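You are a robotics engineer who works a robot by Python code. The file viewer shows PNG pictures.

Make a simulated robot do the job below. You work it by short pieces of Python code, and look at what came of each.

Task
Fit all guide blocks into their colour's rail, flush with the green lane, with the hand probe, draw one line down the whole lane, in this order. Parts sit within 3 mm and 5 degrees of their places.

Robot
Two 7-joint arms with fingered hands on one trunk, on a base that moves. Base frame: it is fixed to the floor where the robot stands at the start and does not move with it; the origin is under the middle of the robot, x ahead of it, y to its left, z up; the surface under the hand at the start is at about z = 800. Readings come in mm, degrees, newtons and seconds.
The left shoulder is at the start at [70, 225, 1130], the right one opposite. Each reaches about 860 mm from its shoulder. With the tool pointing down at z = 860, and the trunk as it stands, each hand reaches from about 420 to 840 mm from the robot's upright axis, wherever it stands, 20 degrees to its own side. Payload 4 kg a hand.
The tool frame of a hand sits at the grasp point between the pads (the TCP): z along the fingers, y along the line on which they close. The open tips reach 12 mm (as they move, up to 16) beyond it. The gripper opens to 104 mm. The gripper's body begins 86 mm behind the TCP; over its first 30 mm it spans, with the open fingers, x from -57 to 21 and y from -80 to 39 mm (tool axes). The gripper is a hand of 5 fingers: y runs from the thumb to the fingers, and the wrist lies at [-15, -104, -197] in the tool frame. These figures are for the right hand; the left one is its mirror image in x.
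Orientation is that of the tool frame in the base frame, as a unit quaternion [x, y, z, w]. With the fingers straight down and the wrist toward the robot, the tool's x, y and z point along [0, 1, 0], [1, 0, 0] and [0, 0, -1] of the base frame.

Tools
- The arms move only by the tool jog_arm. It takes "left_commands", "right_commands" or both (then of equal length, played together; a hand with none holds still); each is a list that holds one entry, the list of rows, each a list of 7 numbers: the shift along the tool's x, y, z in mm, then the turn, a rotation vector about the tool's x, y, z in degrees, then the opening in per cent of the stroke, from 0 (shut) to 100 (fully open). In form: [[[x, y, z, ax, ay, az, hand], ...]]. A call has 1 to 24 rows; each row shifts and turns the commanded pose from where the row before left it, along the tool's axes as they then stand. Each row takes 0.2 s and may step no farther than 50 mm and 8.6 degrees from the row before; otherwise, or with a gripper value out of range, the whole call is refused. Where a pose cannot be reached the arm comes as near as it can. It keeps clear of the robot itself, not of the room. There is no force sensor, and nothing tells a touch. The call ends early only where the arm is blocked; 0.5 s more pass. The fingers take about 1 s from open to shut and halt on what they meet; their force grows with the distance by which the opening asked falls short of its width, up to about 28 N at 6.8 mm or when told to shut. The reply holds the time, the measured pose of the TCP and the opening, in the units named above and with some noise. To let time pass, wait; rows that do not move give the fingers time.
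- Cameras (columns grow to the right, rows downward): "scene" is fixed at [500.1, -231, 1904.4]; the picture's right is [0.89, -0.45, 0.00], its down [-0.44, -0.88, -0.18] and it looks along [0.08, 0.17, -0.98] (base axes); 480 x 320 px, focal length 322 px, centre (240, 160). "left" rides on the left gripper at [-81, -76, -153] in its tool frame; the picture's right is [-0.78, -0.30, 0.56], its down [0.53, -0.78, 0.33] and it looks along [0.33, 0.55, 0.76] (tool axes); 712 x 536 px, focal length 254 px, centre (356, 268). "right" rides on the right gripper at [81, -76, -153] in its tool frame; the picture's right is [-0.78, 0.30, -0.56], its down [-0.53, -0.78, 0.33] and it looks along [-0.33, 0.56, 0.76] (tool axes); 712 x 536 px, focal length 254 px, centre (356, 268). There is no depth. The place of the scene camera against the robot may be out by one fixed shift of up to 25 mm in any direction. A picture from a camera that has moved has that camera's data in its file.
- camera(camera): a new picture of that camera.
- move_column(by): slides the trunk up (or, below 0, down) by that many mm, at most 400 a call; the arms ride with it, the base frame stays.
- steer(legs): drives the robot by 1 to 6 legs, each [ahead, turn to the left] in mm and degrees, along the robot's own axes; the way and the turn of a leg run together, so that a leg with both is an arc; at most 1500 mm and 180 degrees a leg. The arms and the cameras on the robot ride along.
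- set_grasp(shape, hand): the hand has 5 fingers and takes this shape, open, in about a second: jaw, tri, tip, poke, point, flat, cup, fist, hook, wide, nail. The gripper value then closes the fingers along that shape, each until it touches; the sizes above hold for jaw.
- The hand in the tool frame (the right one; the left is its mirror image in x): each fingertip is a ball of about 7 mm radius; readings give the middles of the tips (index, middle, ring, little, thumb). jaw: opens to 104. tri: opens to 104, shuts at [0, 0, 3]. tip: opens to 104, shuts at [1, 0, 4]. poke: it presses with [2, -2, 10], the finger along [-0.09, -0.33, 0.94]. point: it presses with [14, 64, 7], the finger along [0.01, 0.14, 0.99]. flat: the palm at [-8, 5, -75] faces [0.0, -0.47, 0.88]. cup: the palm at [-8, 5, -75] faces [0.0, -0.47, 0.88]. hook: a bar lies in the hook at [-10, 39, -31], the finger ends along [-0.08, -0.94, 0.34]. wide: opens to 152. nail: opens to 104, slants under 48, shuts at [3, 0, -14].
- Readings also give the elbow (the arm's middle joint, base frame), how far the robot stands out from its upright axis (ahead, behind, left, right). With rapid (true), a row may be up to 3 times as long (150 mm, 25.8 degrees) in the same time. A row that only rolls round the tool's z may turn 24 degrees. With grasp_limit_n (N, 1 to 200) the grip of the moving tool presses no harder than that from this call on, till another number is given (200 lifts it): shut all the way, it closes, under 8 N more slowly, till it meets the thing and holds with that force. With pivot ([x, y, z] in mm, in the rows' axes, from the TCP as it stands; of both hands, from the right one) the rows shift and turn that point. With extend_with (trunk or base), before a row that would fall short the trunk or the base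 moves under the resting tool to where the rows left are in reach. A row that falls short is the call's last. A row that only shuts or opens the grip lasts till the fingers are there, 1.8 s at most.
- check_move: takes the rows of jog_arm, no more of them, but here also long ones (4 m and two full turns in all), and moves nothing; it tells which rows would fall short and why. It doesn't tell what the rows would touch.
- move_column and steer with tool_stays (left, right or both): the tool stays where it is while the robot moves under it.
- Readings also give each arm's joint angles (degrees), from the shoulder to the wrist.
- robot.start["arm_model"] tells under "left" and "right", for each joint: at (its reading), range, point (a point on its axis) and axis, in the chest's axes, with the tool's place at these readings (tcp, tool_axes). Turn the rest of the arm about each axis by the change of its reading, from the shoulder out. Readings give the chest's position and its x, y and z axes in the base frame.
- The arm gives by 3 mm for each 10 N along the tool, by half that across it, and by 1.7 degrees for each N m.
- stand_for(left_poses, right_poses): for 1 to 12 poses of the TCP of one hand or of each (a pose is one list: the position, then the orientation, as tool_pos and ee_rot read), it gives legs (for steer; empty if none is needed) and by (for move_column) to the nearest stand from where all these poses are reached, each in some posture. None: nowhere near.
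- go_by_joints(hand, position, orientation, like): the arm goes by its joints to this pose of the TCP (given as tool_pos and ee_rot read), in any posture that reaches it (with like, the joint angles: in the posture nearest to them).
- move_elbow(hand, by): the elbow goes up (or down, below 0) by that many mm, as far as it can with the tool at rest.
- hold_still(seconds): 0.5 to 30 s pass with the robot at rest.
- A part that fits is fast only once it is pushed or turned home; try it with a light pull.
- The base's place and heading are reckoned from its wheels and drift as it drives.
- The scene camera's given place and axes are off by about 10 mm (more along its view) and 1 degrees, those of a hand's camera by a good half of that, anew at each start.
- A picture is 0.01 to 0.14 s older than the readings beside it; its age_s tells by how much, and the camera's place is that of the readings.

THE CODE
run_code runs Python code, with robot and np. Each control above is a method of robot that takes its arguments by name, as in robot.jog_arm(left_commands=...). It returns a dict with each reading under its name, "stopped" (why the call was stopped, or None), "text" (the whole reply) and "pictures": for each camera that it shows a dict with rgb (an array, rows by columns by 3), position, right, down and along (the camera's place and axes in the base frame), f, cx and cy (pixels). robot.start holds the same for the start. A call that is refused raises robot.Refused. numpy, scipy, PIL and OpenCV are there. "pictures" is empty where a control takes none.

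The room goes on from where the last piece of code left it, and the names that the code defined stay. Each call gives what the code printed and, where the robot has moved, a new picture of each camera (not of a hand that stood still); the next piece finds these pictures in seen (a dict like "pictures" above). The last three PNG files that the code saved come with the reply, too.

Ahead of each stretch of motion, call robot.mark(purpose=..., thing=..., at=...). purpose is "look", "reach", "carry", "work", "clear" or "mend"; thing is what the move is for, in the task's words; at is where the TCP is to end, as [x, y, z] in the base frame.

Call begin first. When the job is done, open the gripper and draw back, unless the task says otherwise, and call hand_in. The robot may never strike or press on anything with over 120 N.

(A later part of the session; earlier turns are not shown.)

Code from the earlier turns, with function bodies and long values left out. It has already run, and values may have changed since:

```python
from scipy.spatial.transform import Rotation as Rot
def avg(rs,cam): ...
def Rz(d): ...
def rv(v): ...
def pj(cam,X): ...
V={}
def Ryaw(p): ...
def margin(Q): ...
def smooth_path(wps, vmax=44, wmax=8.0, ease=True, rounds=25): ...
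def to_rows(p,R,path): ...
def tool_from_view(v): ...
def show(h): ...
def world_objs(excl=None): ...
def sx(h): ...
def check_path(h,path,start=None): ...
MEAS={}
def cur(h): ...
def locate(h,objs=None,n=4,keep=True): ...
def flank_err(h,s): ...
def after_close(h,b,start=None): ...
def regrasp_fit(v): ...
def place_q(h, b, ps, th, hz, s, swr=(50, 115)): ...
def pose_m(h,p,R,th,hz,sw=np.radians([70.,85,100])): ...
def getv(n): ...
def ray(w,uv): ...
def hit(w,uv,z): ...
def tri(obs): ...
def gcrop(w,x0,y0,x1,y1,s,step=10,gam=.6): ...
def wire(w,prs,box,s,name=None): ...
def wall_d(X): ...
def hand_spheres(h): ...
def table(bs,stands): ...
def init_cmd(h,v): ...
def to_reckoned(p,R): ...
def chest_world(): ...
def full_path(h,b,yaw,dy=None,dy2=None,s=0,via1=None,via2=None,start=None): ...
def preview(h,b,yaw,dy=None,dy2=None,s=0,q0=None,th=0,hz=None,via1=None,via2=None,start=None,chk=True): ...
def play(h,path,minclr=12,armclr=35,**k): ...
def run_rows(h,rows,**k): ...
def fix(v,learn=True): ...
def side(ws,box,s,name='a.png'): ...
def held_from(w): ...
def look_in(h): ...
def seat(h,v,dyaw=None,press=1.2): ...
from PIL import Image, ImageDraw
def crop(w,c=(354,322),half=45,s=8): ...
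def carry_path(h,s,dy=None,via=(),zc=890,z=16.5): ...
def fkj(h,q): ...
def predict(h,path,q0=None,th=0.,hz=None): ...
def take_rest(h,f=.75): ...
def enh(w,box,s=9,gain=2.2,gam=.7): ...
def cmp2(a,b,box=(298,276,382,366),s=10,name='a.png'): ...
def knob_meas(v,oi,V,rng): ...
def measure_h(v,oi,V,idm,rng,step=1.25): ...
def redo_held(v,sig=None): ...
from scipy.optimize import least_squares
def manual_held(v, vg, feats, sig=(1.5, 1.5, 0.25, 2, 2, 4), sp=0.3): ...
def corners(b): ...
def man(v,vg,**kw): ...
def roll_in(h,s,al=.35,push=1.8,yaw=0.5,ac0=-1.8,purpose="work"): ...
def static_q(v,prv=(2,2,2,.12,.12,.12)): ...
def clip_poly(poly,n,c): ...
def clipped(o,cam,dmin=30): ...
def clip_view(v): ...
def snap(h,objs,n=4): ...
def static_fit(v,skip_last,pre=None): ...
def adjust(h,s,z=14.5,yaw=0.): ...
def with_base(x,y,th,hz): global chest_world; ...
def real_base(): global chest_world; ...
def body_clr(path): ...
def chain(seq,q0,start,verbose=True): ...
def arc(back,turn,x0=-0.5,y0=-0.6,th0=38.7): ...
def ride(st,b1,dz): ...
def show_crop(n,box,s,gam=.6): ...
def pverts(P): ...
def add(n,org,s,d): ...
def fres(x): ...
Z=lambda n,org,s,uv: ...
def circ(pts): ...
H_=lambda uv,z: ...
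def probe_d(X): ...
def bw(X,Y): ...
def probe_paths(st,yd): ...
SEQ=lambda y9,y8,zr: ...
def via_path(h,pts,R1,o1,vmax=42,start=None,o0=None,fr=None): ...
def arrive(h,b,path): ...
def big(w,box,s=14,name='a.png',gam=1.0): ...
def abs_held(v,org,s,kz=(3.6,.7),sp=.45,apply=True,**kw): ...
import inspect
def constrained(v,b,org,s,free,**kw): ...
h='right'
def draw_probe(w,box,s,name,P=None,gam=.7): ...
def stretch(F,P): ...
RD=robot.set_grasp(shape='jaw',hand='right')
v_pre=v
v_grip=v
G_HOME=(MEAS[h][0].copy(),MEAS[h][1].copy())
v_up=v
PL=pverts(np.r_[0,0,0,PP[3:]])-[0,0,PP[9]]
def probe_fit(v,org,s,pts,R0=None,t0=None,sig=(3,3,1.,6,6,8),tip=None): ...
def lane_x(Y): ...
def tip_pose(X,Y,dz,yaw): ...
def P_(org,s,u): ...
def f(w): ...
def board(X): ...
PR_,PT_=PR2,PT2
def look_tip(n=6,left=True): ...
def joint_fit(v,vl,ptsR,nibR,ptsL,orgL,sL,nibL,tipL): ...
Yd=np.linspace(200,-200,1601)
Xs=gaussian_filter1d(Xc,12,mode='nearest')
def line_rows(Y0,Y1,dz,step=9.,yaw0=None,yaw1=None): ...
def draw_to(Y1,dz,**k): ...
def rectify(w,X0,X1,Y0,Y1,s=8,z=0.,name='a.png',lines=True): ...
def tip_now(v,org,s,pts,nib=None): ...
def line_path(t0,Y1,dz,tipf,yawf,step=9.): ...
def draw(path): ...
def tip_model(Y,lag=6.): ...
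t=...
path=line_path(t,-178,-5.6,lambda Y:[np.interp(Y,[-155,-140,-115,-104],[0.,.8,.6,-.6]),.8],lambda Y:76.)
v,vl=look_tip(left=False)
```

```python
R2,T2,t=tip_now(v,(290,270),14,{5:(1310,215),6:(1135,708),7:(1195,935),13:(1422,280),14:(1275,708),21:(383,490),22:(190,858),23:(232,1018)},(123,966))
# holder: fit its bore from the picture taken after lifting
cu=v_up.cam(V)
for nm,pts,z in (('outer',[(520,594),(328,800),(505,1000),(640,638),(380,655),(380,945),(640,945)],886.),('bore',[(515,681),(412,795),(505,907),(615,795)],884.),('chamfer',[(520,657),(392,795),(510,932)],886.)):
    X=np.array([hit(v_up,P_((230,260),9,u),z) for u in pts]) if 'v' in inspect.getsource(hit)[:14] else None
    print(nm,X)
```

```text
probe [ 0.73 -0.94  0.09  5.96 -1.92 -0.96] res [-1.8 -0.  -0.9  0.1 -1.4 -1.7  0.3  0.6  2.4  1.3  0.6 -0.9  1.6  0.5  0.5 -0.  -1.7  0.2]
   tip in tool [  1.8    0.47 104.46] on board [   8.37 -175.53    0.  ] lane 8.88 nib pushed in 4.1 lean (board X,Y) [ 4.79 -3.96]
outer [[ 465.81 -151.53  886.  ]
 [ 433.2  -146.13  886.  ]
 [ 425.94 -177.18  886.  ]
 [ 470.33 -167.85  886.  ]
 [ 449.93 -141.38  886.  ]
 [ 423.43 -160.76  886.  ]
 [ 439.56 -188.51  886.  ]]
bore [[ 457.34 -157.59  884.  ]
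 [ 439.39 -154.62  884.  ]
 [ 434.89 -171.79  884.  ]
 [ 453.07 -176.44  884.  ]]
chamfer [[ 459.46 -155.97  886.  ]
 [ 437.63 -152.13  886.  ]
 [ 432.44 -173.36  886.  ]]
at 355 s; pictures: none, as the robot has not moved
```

```python
def circ(X):
    q=least_squares(lambda c:np.hypot(X[:,0]-c[0],X[:,1]-c[1])-c[2],[447,-166,20]); return q.x
HO=circ(np.array([hit(v_up,P_((230,260),9,u),886.) for u in [(520,594),(328,800),(505,1000),(640,638),(380,655),(380,945),(640,945)]])); print(HO)
take_rest(h,.9); p,R=cur(h); A=Rz(V['brd'][2])
robot.mark(purpose="work",thing="line down the lane",at=(p+A@[.6,-2.6,0]).tolist())
p1=p+A@[.6,-2.6,0]
HOLE=np.array([446.9,-165.5,886.]); Rf=Ryaw(10.); Tf=np.array([-3.5,-1.3,109.4]); pf=HOLE+[0,0,17]-Rf@Tf
out=[(p1+A@[-.8,.8,4],R,0),(p1+A@[-1.5,1.5,14],R,0)]
out+=smooth_path([out[-1],(p1+[0,-8,48],Ryaw(72),0),(np.r_[437,-50,1000],Ryaw(52),0),(pf+[-1,25,5],Ryaw(18),0),(pf,Rf,0)],vmax=36)
print(len(out),check_path(h,[(p1,R,0)]+out)); print([(q+Q@Tf).round(0).tolist() for q,Q,_ in out])
run_rows(h,to_rows(p,R,[(p1,R,0)]))
robot.mark(purpose="carry",thing="hand probe",at=G_HOME[0].tolist())
p,R=cur(h); run_rows(h,to_rows(p,R,out)); show(h)
v=locate(h,n=8,keep=False); v_r1=v; print(MEAS[h][0],RD['right_fingertips'])
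big(v,(270,270,400,385),12,'c.png',.6); rectify(v,-45,55,-200,-110,8)
```

```text
[ 446.71 -165.52   23.87]
rest [0.15 1.18 0.65] bias [-0.91  1.81  0.03]
12 every row is in reach
[[435.0, 12.0, 811.0], [434.0, 12.0, 821.0], [435.0, 8.0, 838.0], [436.0, -8.0, 862.0], [438.0, -30.0, 876.0], [439.0, -52.0, 890.0], [441.0, -72.0, 894.0], [442.0, -93.0, 898.0], [444.0, -113.0, 902.0], [446.0, -133.0, 906.0], [447.0, -156.0, 905.0], [447.0, -166.0, 903.0]]
t 357.9 right pos [ 445.2 -165.6 1009.8] yaw 9.5 gap 25.9 q [66, 79, -90, 129, 32, -65, 84] elb [ 266. -487. 1296.] chest z 1331.8
r174 (528, 0.16) [ 0.51 -0.71  0.4  -0.04 -0.06  0.02] off [ 1.05 -1.01 -2.07] [ 0.42 -0.09 -0.  ]
[ 448.62 -162.84 1010.33] [[4.0, 20.9, 3.6], [-10.2, 21.4, 4.1], [-27.4, 21.0, -0.1], [-43.2, 18.5, -11.9], [0.0, -23.5, 3.0]]
at 358 s; pictures: scene, right, c.png, a.png
```

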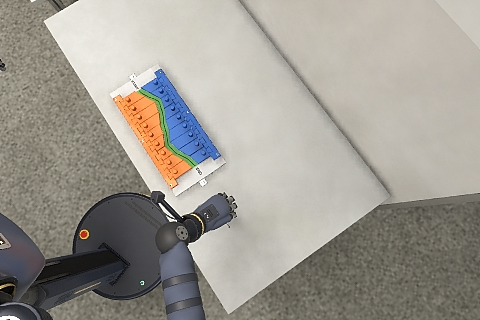

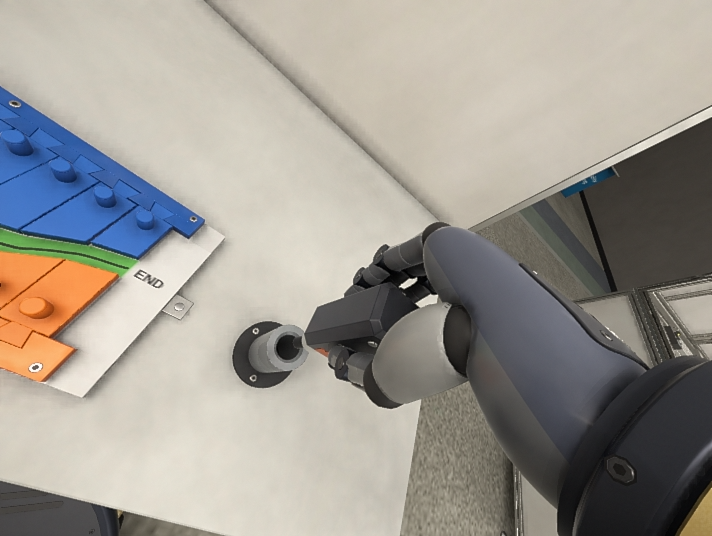

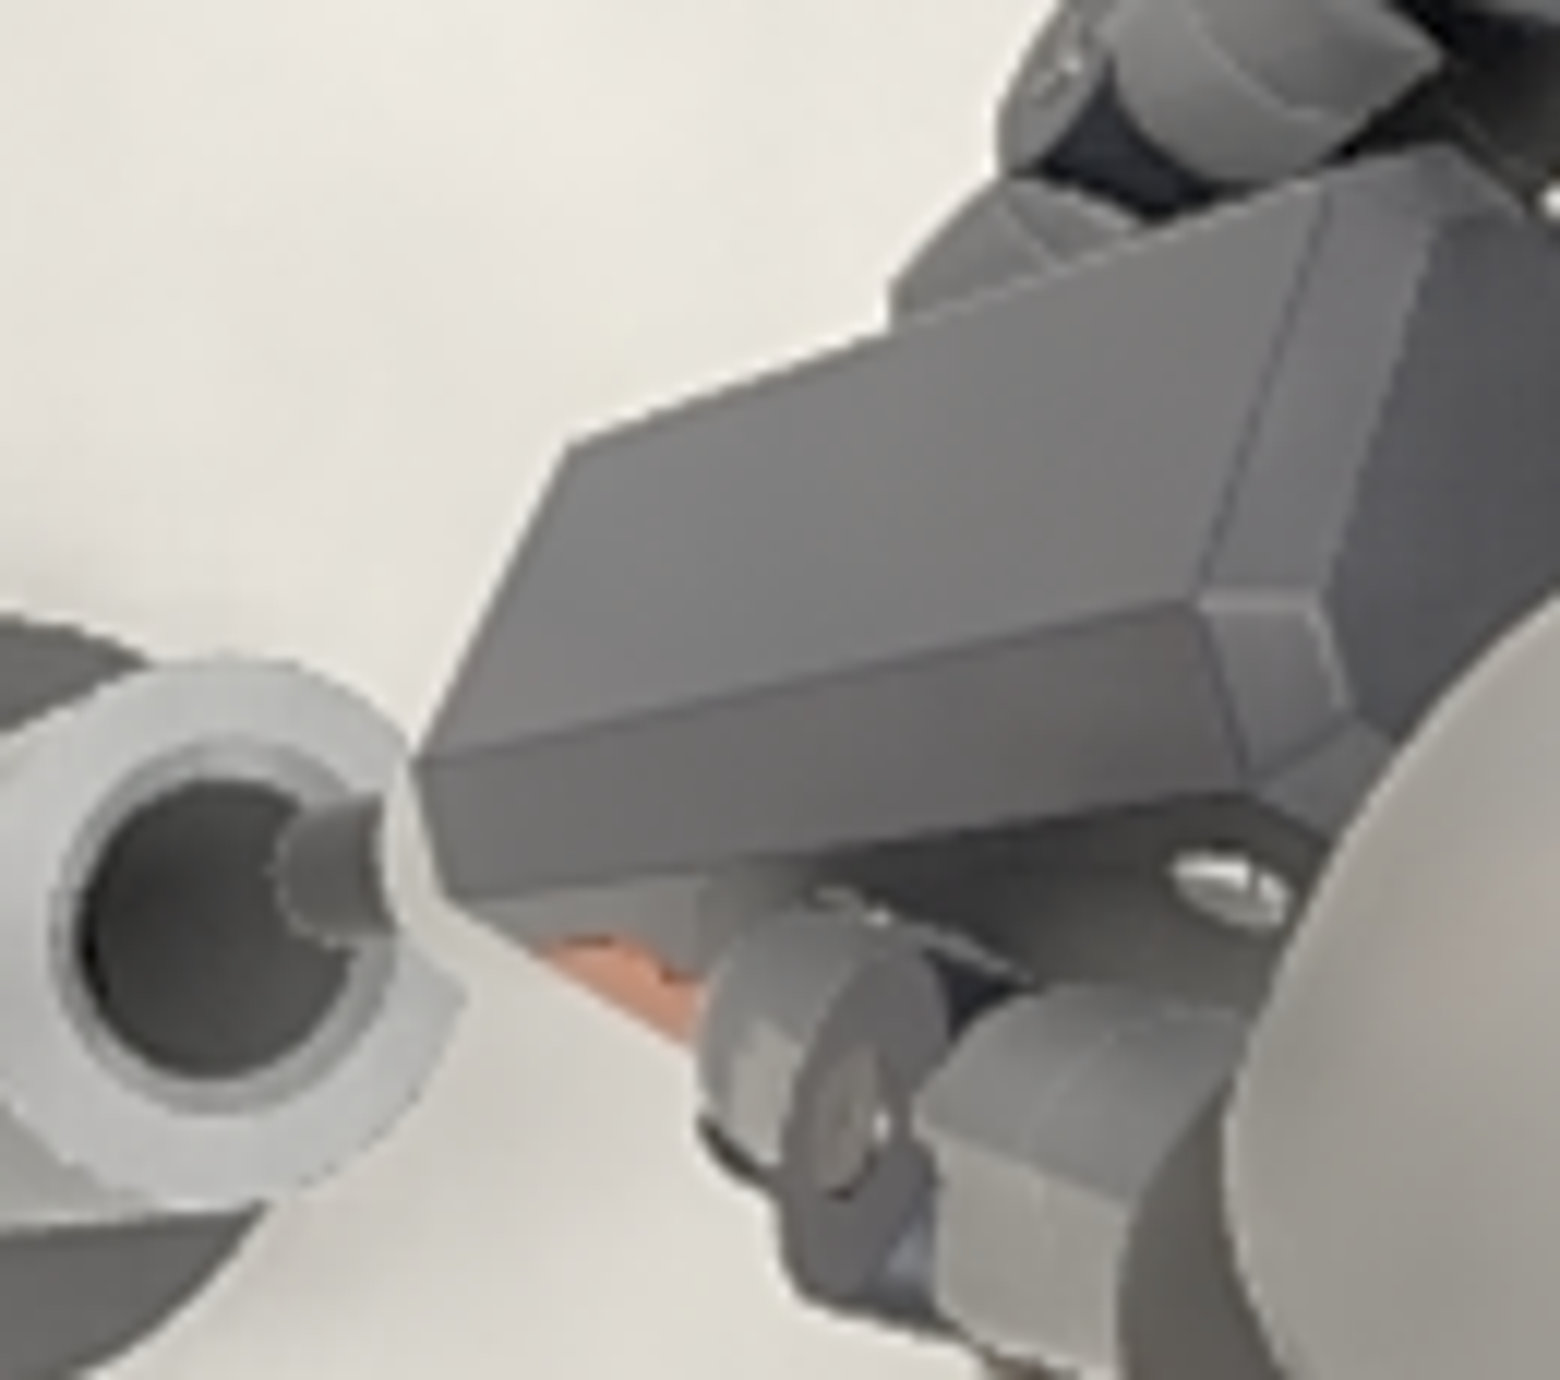

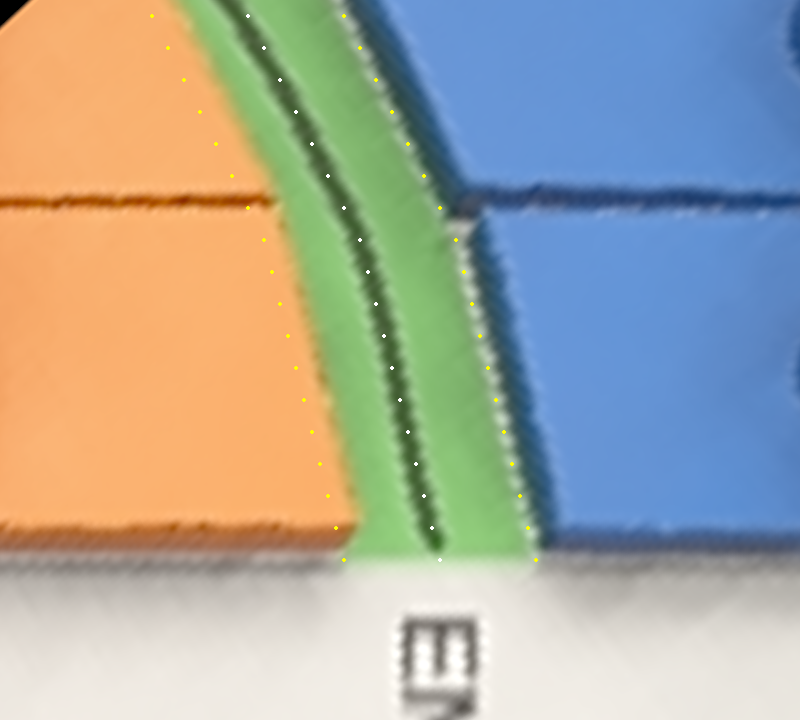

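```python
def free_fit(v,org,s,pts,nib=None,L=68.3):
    cr=v.cam(V); p,R=tool_from_view(v)
    def parts(w):
        R2=PR_@rv(w[3:6]); piv=np.array([0,0,27.5]); T2=PT_+PR_@piv-R2@piv+w[:3]; return R2,T2,R@R2,p+R@T2
    def f(w):
        R2,T2,Rb,tb=parts(w); W=lambda X:np.atleast_2d(X)@Rb.T+tb
        r=[((pj(cr,W(PL[list(pts)]))-P_(org,s,list(pts.values())))/.35).ravel()]
        if nib is not None: r.append(((pj(cr,W([0,0,-L]))-P_(org,s,nib))/.35).ravel())
        return np.r_[np.concatenate(r),w/np.array([1.5,1.5,.7,6,6,4])]
    q=least_squares(f,np.zeros(6)); R2,T2,Rb,tb=parts(q.x)
    print('probe',q.x.round(2),'res',q.fun[:-6].round(1)); print('   underside',tb.round(2),'barrel end',(tb-41.5*Rb[:,2]).round(2),'tip',(tb-77*Rb[:,2]).round(2),'lean',np.degrees(Rb[:2,2]).round(2),'yaw',np.degrees(np.arctan2(Rb[1,0],Rb[0,0])).round(1))
    return R2,T2
R2,T2=free_fit(v,(270,270),12,{5:(1330,180),6:(1195,595),7:(1250,790),13:(1440,232),14:(1318,596),15:(1357,720),21:(568,443),22:(412,762),23:(452,902)},(345,872))
for pts,z in (([(222,655),(190,1205),(465,995),(400,745),(60,715),(35,1140)],886.),([(225,738),(52,925),(205,1115),(398,930)],886.),([(215,778),(76,925),(200,1081),(335,1010)],883.5)):
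    print(circ(np.array([hit(v,P_((270,270),12,u),z) for u in pts])).round(2))
print('at pick:'); _=free_fit(v_up,(295,270),14,{5:(1118,132),6:(952,600),7:(1020,826),13:(1250,182),14:(1098,602),15:(1143,746),21:(331,528),22:(153,892),23:(200,1056)},(130,1070))
print('in holder, gripped:'); _=free_fit(v_grip,(240,200),6,{5:(812,474),6:(738,678),7:(768,773),13:(866,500),14:(803,680),15:(823,735),21:(472,637),22:(392,794),23:(414,862)})
print('in holder, free:'); _=free_fit(v_pre,(240,200),6,{5:(812,481),6:(748,695),7:(780,790),13:(866,505),14:(812,695),15:(834,750),21:(470,640),22:(399,806),23:(420,872)})
```

```text
probe [ 0.29 -1.49 -0.29  4.13 -1.18 -0.42] res [ 0.3 -0.8 -1.1  1.5 -1.2 -0.7 -0.8 -0.1  1.5  1.5  0.2 -1.5  1.3 -0.3  1.3  0.9  0.1 -0.4 -1.6 -0.1]
   underside [ 447.74 -169.9   978.61] barrel end [ 447.65 -166.59  937.24] tip [ 447.58 -163.77  901.86] lean [ 0.12 -4.56] yaw 8.0
[ 445.99 -164.96   23.55]
[ 446.39 -165.37   16.06]
[ 446.33 -165.52   13.12]
at pick:
probe [ 0.77 -0.67 -0.86 -0.46 -0.39 -1.28] res [ 0.7 -0.2 -0.8  2.  -0.4 -0.5 -1.6  1.   1.   0.6  0.6 -2.6  1.1 -0.3  0.5  1.  -0.4 -0.9 -0.8 -0.1]
   underside [ 447.94 -168.67  987.99] barrel end [ 447.51 -169.21  946.49] tip [ 447.14 -169.66  911.  ] lean [0.6  0.74] yaw 5.0
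in holder, gripped:
probe [ 1.12  0.11 -0.34  0.37 -0.88 -1.12] res [ 0.4  0.5  0.1  1.2 -0.3 -0.5 -0.7 -0.2  0.7 -0.4 -0.3 -0.5 -0.  -0.1  1.   0.5 -0.9 -0.4]
   underside [ 446.44 -166.14  885.91] barrel end [ 446.32 -166.03  844.41] tip [ 446.21 -165.94  808.91] lean [ 0.18 -0.15] yaw 5.1
in holder, free:
probe [ 0.71  0.38 -0.88  0.42 -1.08  1.95] res [ 0.1  0.7 -0.4  1.3 -0.1 -0.8 -0.3  0.6  0.8 -0.5 -0.1 -0.8 -0.3  0.6  0.1 -0.2  0.1 -0.6]
   underside [ 447.13 -166.08  886.32] barrel end [ 447.13 -165.95  844.82] tip [ 447.13 -165.85  809.32] lean [ 0.   -0.17] yaw 8.2
at 358 s; pictures: none, as the robot has not moved
```

```python
take_rest(h,.7); AX=np.array([446.6,-165.7])
dRm=MEAS[h][1]@cur(h)[1].T
def probe_pose(z,R2,T2,yaw=8.):
    Rt=Rz(yaw)@R2.T; return np.r_[AX,z]-Rt@T2,dRm.T@Rt
p,R=cur(h); pa,Ra=probe_pose(972,R2,T2); pb,Rb_=probe_pose(932,R2,T2)
path=[((p+pa)/2+[0,0,1],Rot.from_matrix([R,Ra]).mean().as_matrix(),0),(pa,Ra,0)]+[probe_pose(z,R2,T2)+(0,) for z in (958,943,934,932)]
print(check_path(h,path),[(q+Q@(T2+R2@[0,0,-77])).round(1).tolist() for q,Q,_ in path])
robot.mark(purpose="carry",thing="hand probe",at=probe_pose(886.3,R2,T2)[0].tolist())
run_rows(h,to_rows(p,R,path)); show(h)
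v=locate(h,n=6,keep=False); v_r2=v; big(v,(270,270,400,385),12,'c.png',.6)
```

```text
rest [ 0.3  -0.29 -0.6 ] bias [ 0.05  0.89 -1.86]
every row is in reach [[446.9, -165.3, 899.5], [446.5, -166.3, 895.1], [446.5, -166.3, 881.1], [446.5, -166.3, 866.1], [446.5, -166.3, 857.1], [446.5, -166.3, 855.1]]
t 359.4 right pos [ 444.3 -162.1  961.5] yaw 9.6 gap 25.9 q [61, 72, -92, 124, 26, -68, 86] elb [ 291. -463. 1275.] chest z 1331.8
r175 (602, 0.15) [ 0.49 -0.16  0.86  0.   -0.02 -0.03] off [ 0.3  -2.49 -0.61] [0.11 0.13 0.  ]
at 359 s; pictures: scene, right, c.png
```

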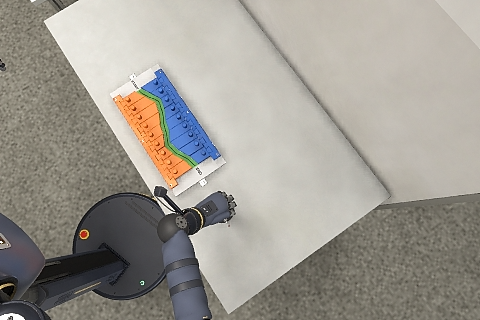

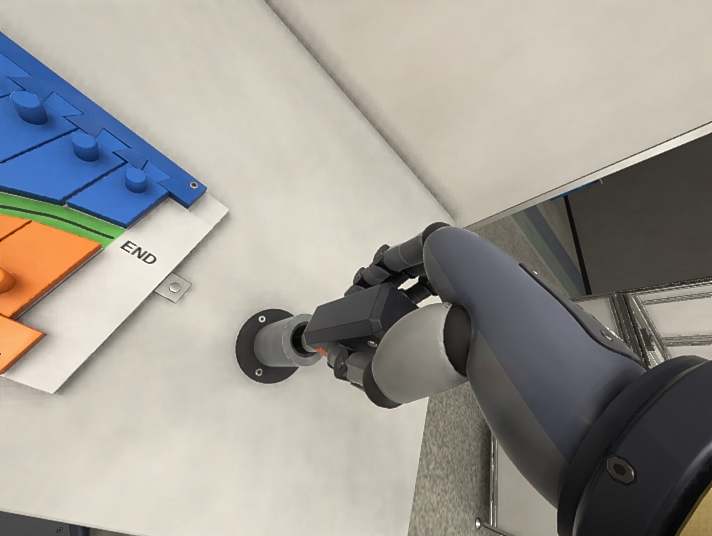

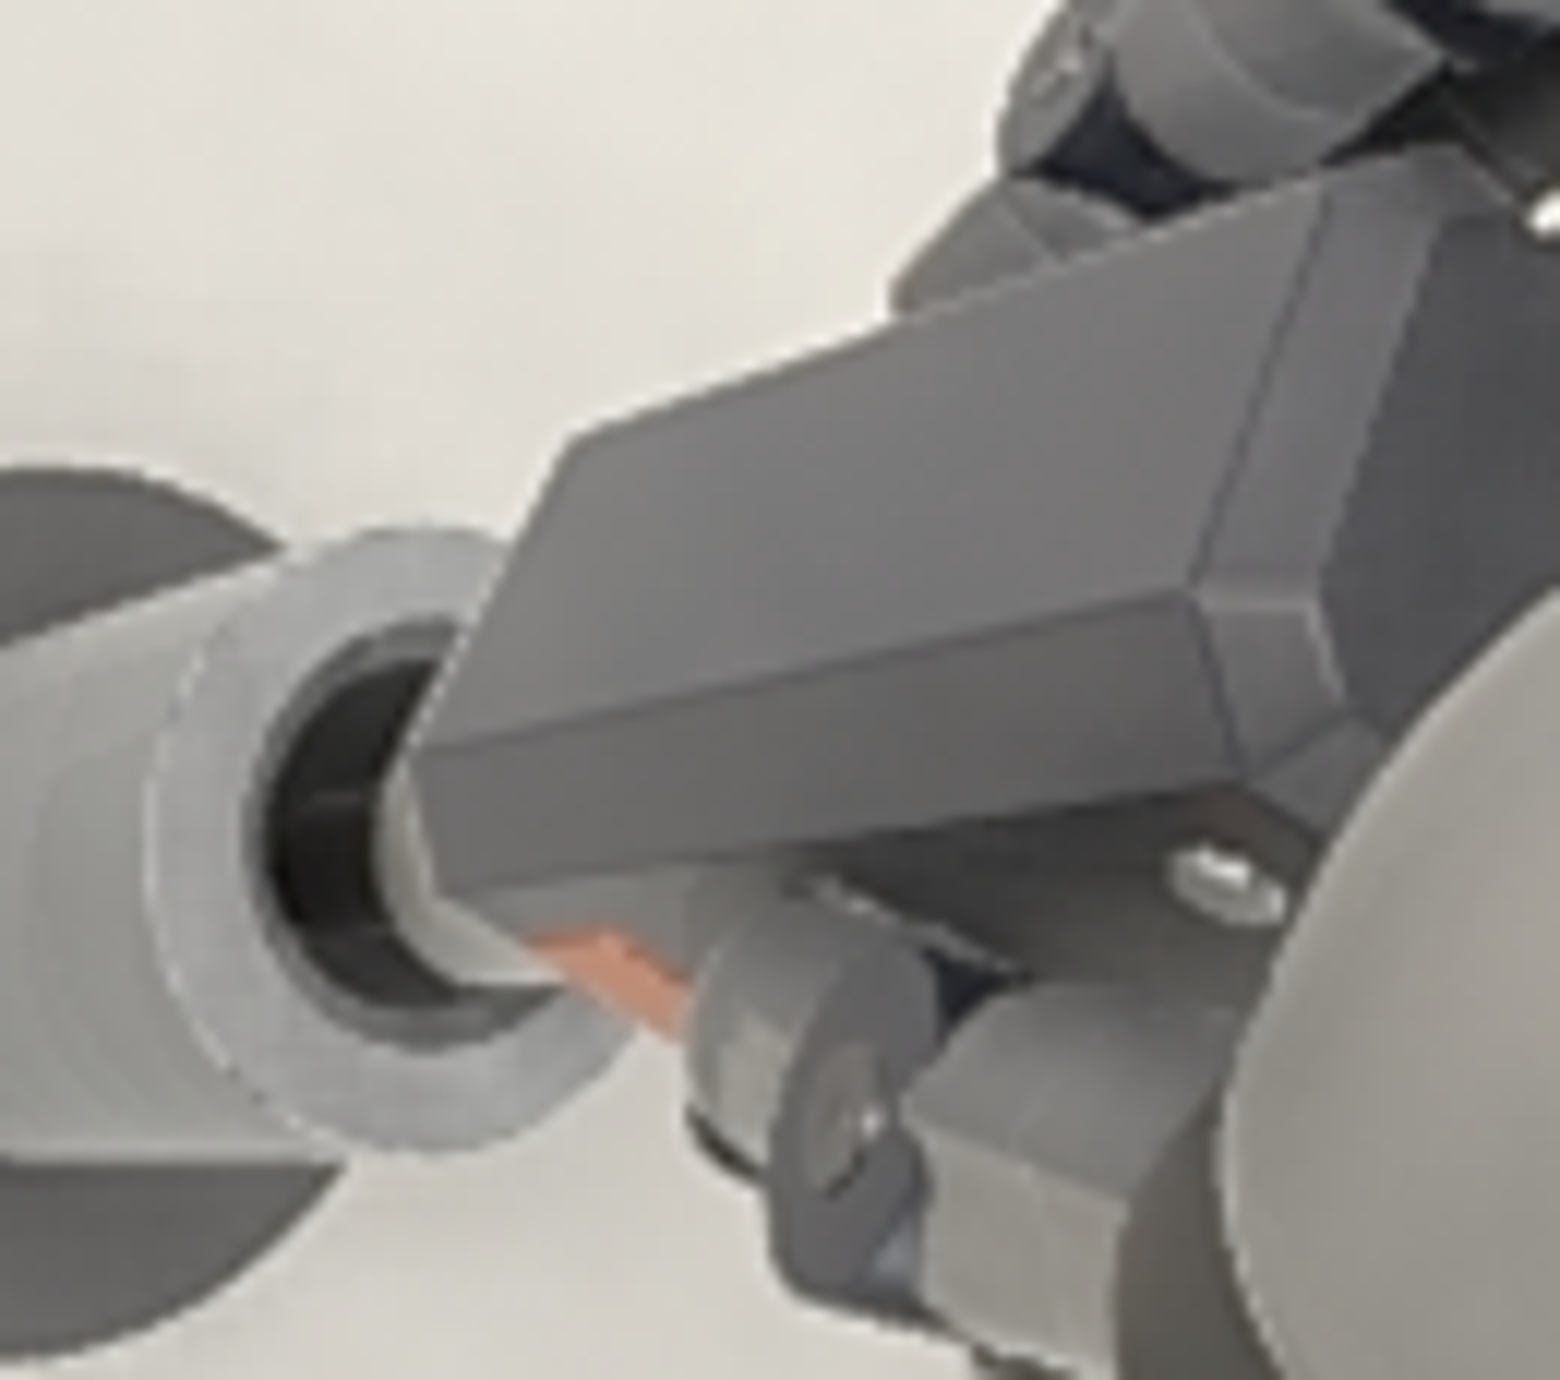

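```python
R2,T2=free_fit(v,(270,270),12,{5:(1328,178),6:(1190,590),7:(1243,783),13:(1438,230),14:(1312,597),15:(1352,715),21:(572,438),22:(407,755),23:(445,895)})
for pts,z in (([(430,526),(147,840),(430,1152),(245,1078),(200,660),(600,1065)],886.),([(425,617),(245,835),(425,1053),(305,985),(300,685),(530,1025)],886.)):
    print(circ(np.array([hit(v,P_((270,270),12,u),z) for u in pts])).round(2))
print(MEAS[h][0]-cur(h)[0])
```

```text
probe [ 0.54 -1.52  0.14  4.46 -1.17 -1.13] res [ 0.7 -0.5 -0.9  1.3 -1.1 -0.3 -0.5  0.4  1.8  0.3 -0.  -1.3 -0.4 -0.2  0.9  0.7 -0.4 -0.5]
   underside [ 446.71 -167.95  930.99] barrel end [ 446.55 -167.88  889.49] tip [ 446.41 -167.82  853.99] lean [ 0.22 -0.1 ] yaw 7.3
[ 446.14 -165.03   23.25]
[ 446.65 -165.81   16.39]
[ 0.16 -1.32 -0.32]
at 359 s; pictures: none, as the robot has not moved
```

```python
take_rest(h,1.); dRm=MEAS[h][1]@cur(h)[1].T; AX=np.array([446.6,-165.6])
p,R=cur(h); path=[probe_pose(z,R2,T2,7.8)+(0,) for z in (930.5,927,919,906,894,888,886.)]
run_rows(h,to_rows(p,R,path)); show(h)
v=locate(h,n=6,keep=False); v_r3=v; big(v,(270,270,400,385),12,'c.png',.6)
p,R=MEAS[h]; print('underside (rigid)',(p+R@T2).round(2))
```

```text
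rest [ 0.16 -1.32 -0.32] bias [ 0.36 -1.6  -2.47]
t 361.2 right pos [ 445.8 -156.8  918. ] yaw 10.0 gap 25.9 q [60, 68, -98, 120, 20, -65, 91] elb [ 301. -451. 1256.] chest z 1325.2
r176 (622, 0.16) [-1.19 -0.41 -0.05 -0.05 -0.   -0.  ] off [0.21 2.51 0.73] [-0.04 -0.03 -0.  ]
underside (rigid) [ 446.88 -163.16  886.75]
at 361 s; pictures: scene, right, c.png
```

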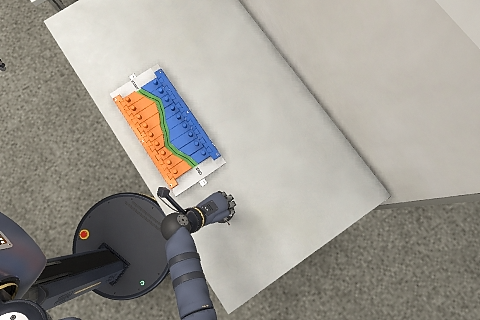

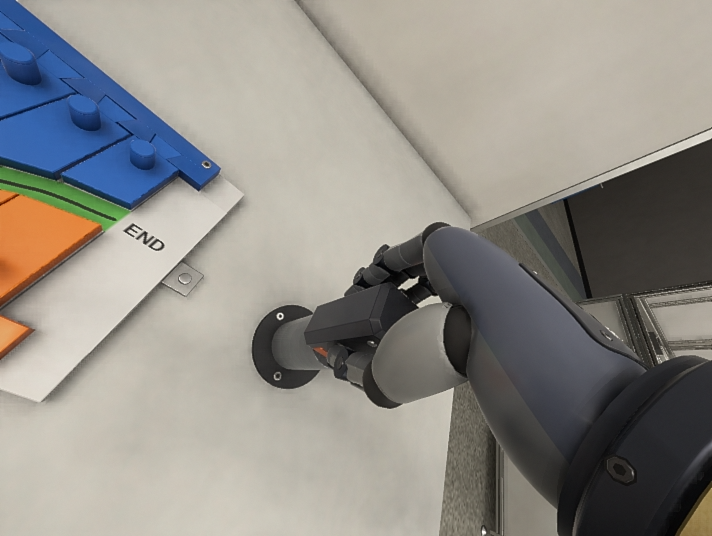

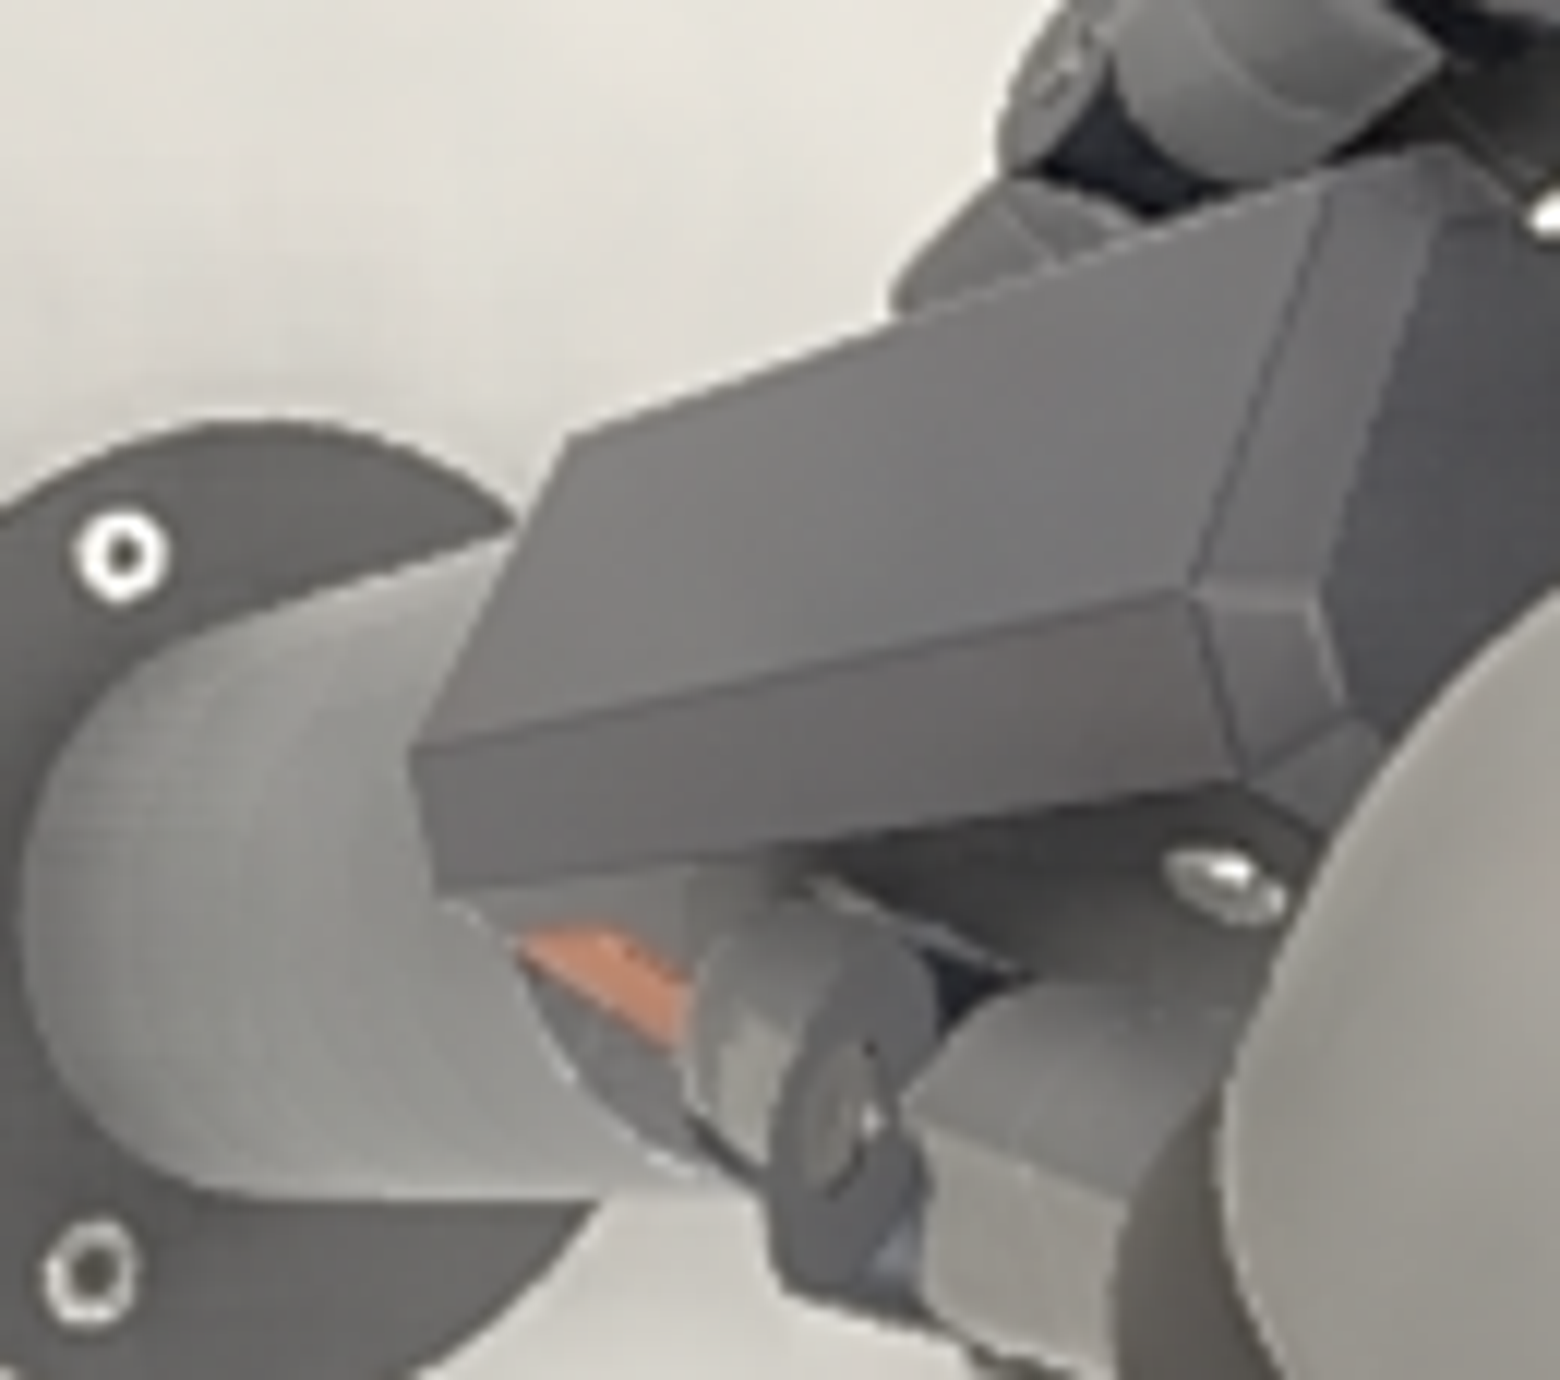

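```python
p,R=cur(h); p1=p+[0,-1.8,-.9]
up=smooth_path([(p1,R,62),(p1+[0,0,70],R,70),(p1+[-18,-4,100],Ryaw(12),85),(np.r_[335,-185,1050],Ryaw(20),100)],vmax=38)
print(len(up),check_path(h,[(p1,R,0)]+up),body_clr(up)); F=predict(h,up); print(F[-1].round(0),np.nanmin(margin(F[:,:7]),0).round(0))
run_rows(h,to_rows(p,R,[(p1,R,0)]))
robot.mark(purpose="clear",thing="hand probe",at=up[-1][0].tolist())
run_rows(h,[[0,0,0,0,0,0,62]]); show(h); print(RD['right_fingertips'])
v=snap(h,world_objs(),4); static_fit(v,False); v_r4=v; draw_probe(v,(240,200,480,420),6,'a.png')
```

```text
7 right hand would fall short: row 7, 8 (row 7: joint 4 at its end (1 is at the shoulder); short by 32.0 mm and 2.0 degrees; the last pose is in reach with the trunk moved by 100.0 mm; with extend_with the robot looks for a place from which the rows are in reach) 109
[nan nan nan nan nan nan nan nan nan nan nan] [102.  64.  50.   7. 132.  46.  83.]
t 362.9 right pos [ 443.6 -159.1  918.7] yaw 10.0 gap 64.2 q [60, 68, -98, 119, 20, -65, 91] elb [ 302. -451. 1253.] chest z 1325.2
[[6.6, 39.1, 3.9], [-10.7, 38.7, 4.1], [-27.4, 38.9, 0.1], [-42.2, 41.3, -11.5], [-0.2, -41.0, 2.8]]
at 363 s; pictures: scene, right, a.png
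```

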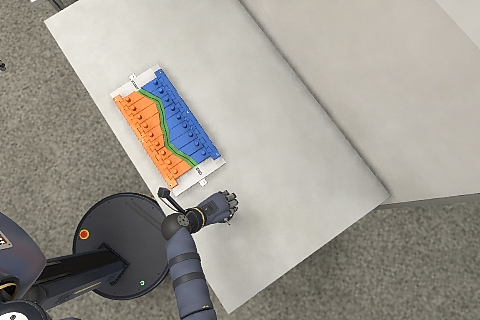

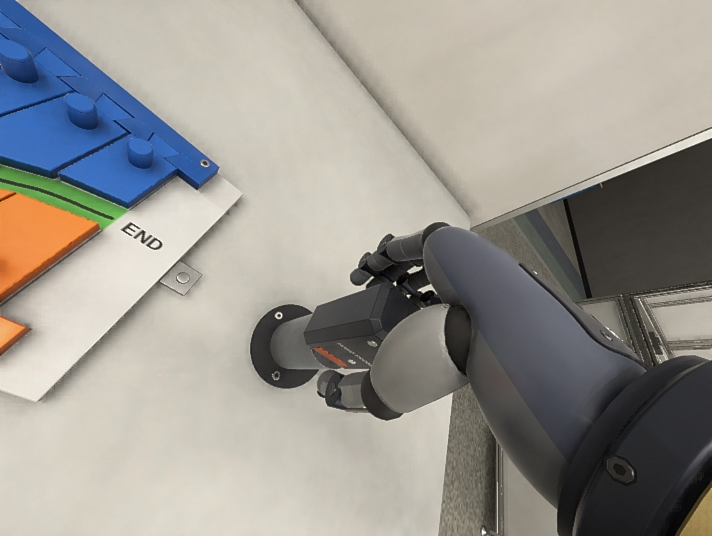

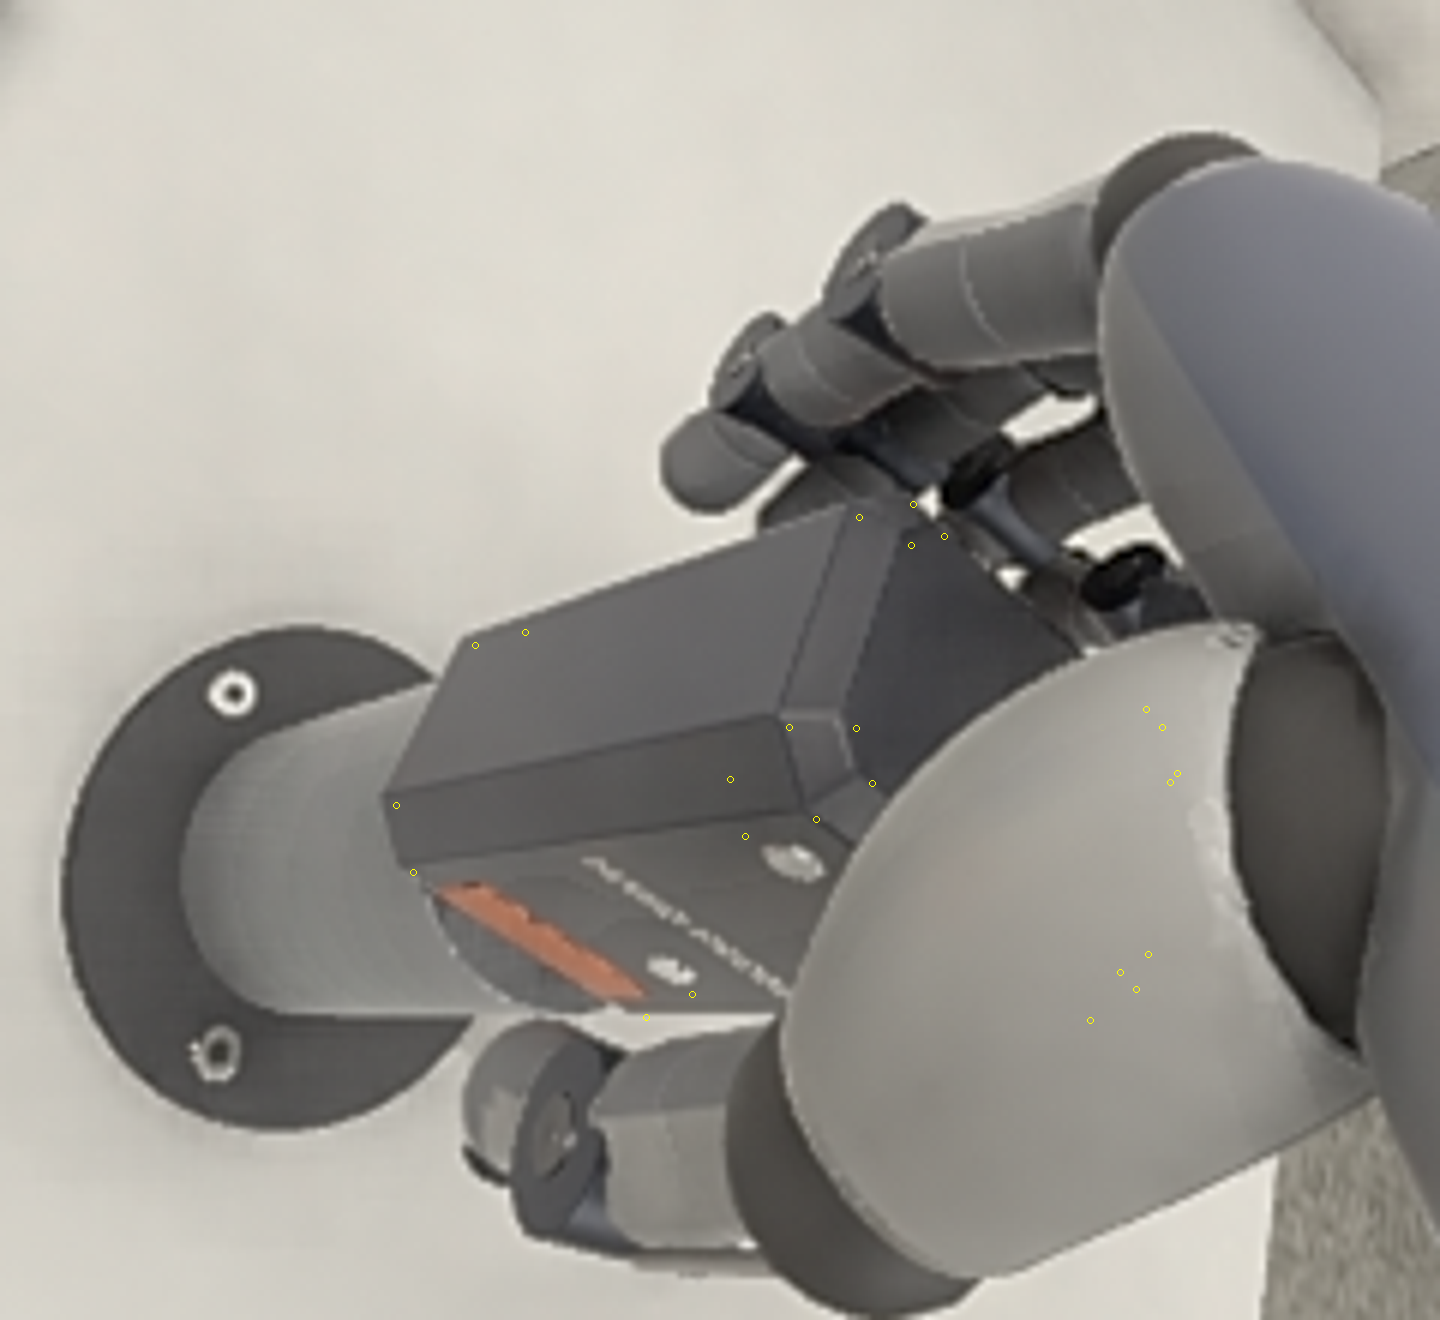

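```python
p,R=cur(h)
for e,yw in (((405,-110,1030),50),((400,-90,1030),60),((415,-130,1035),40),((380,-90,1020),65)):
    up=smooth_path([(p,R,62),(p+[0,0,72],R,75),(np.array(e,float),Ryaw(yw),100)],vmax=38)
    F=predict(h,up); print(e,yw,len(up),check_path(h,up)[:60],body_clr(up),F[-1,:7].round(0),np.nanmin(margin(F[:,:7]),0).round(0))
```

```text
(405, -110, 1030) 50 8 every row is in reach 168 [ 74.  81. -94. 131.  51. -46.  41.] [ 96.  66.  50.  13. 113.  46.  83.]
(400, -90, 1030) 60 10 every row is in reach 167 [ 75.  78. -95. 128.  59. -43.  28.] [ 95.  69.  50.  14. 105.  46.  83.]
(415, -130, 1035) 40 7 every row is in reach 178 [ 73.  83. -92. 132.  46. -50.  51.] [ 97.  64.  50.  12. 118.  46.  83.]
(380, -90, 1020) 65 10 every row is in reach 149 [ 75.  78. -97. 130.  59. -40.  24.] [ 95.  68.  50.  13. 105.  46.  83.]
at 363 s; pictures: scene
```

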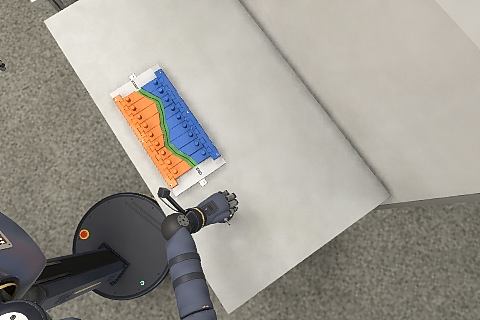

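```python
up=smooth_path([(p,R,62),(p+[0,0,84],R,80),(np.array([398,-112,1038.]),Ryaw(45),100)],vmax=36)
t=check_path(h,up); print(t)
if 'every row' in t:
    robot.mark(purpose="clear",thing="hand probe",at=up[-1][0].tolist()); run_rows(h,to_rows(p,R,up)); show(h)
    v=locate(h,n=8,keep=False); v_end=v
    rs=[robot.camera(camera='scene') for i in range(8)]; im=avg(rs,'scene'); Image.fromarray(im[55:240,100:260].astype(np.uint8)).resize((160*7,185*7),Image.BICUBIC).save('b.png')
    big(v,(40,20,400,440),3,'a.png',.8)
```

```text
every row is in reach
t 365.1 right pos [ 394.4 -114.7 1039.1] yaw 44.6 gap 98.1 q [72, 81, -92, 134, 46, -50, 49] elb [ 264. -494. 1305.] chest z 1329.3
r178 (605, 0.18) [ 0.35  0.17 -0.64 -0.09 -0.05  0.05] off [-0.55  0.69  0.63] [ 0.06 -0.11  0.14]
at 365 s; pictures: scene, right, b.png, a.png
```

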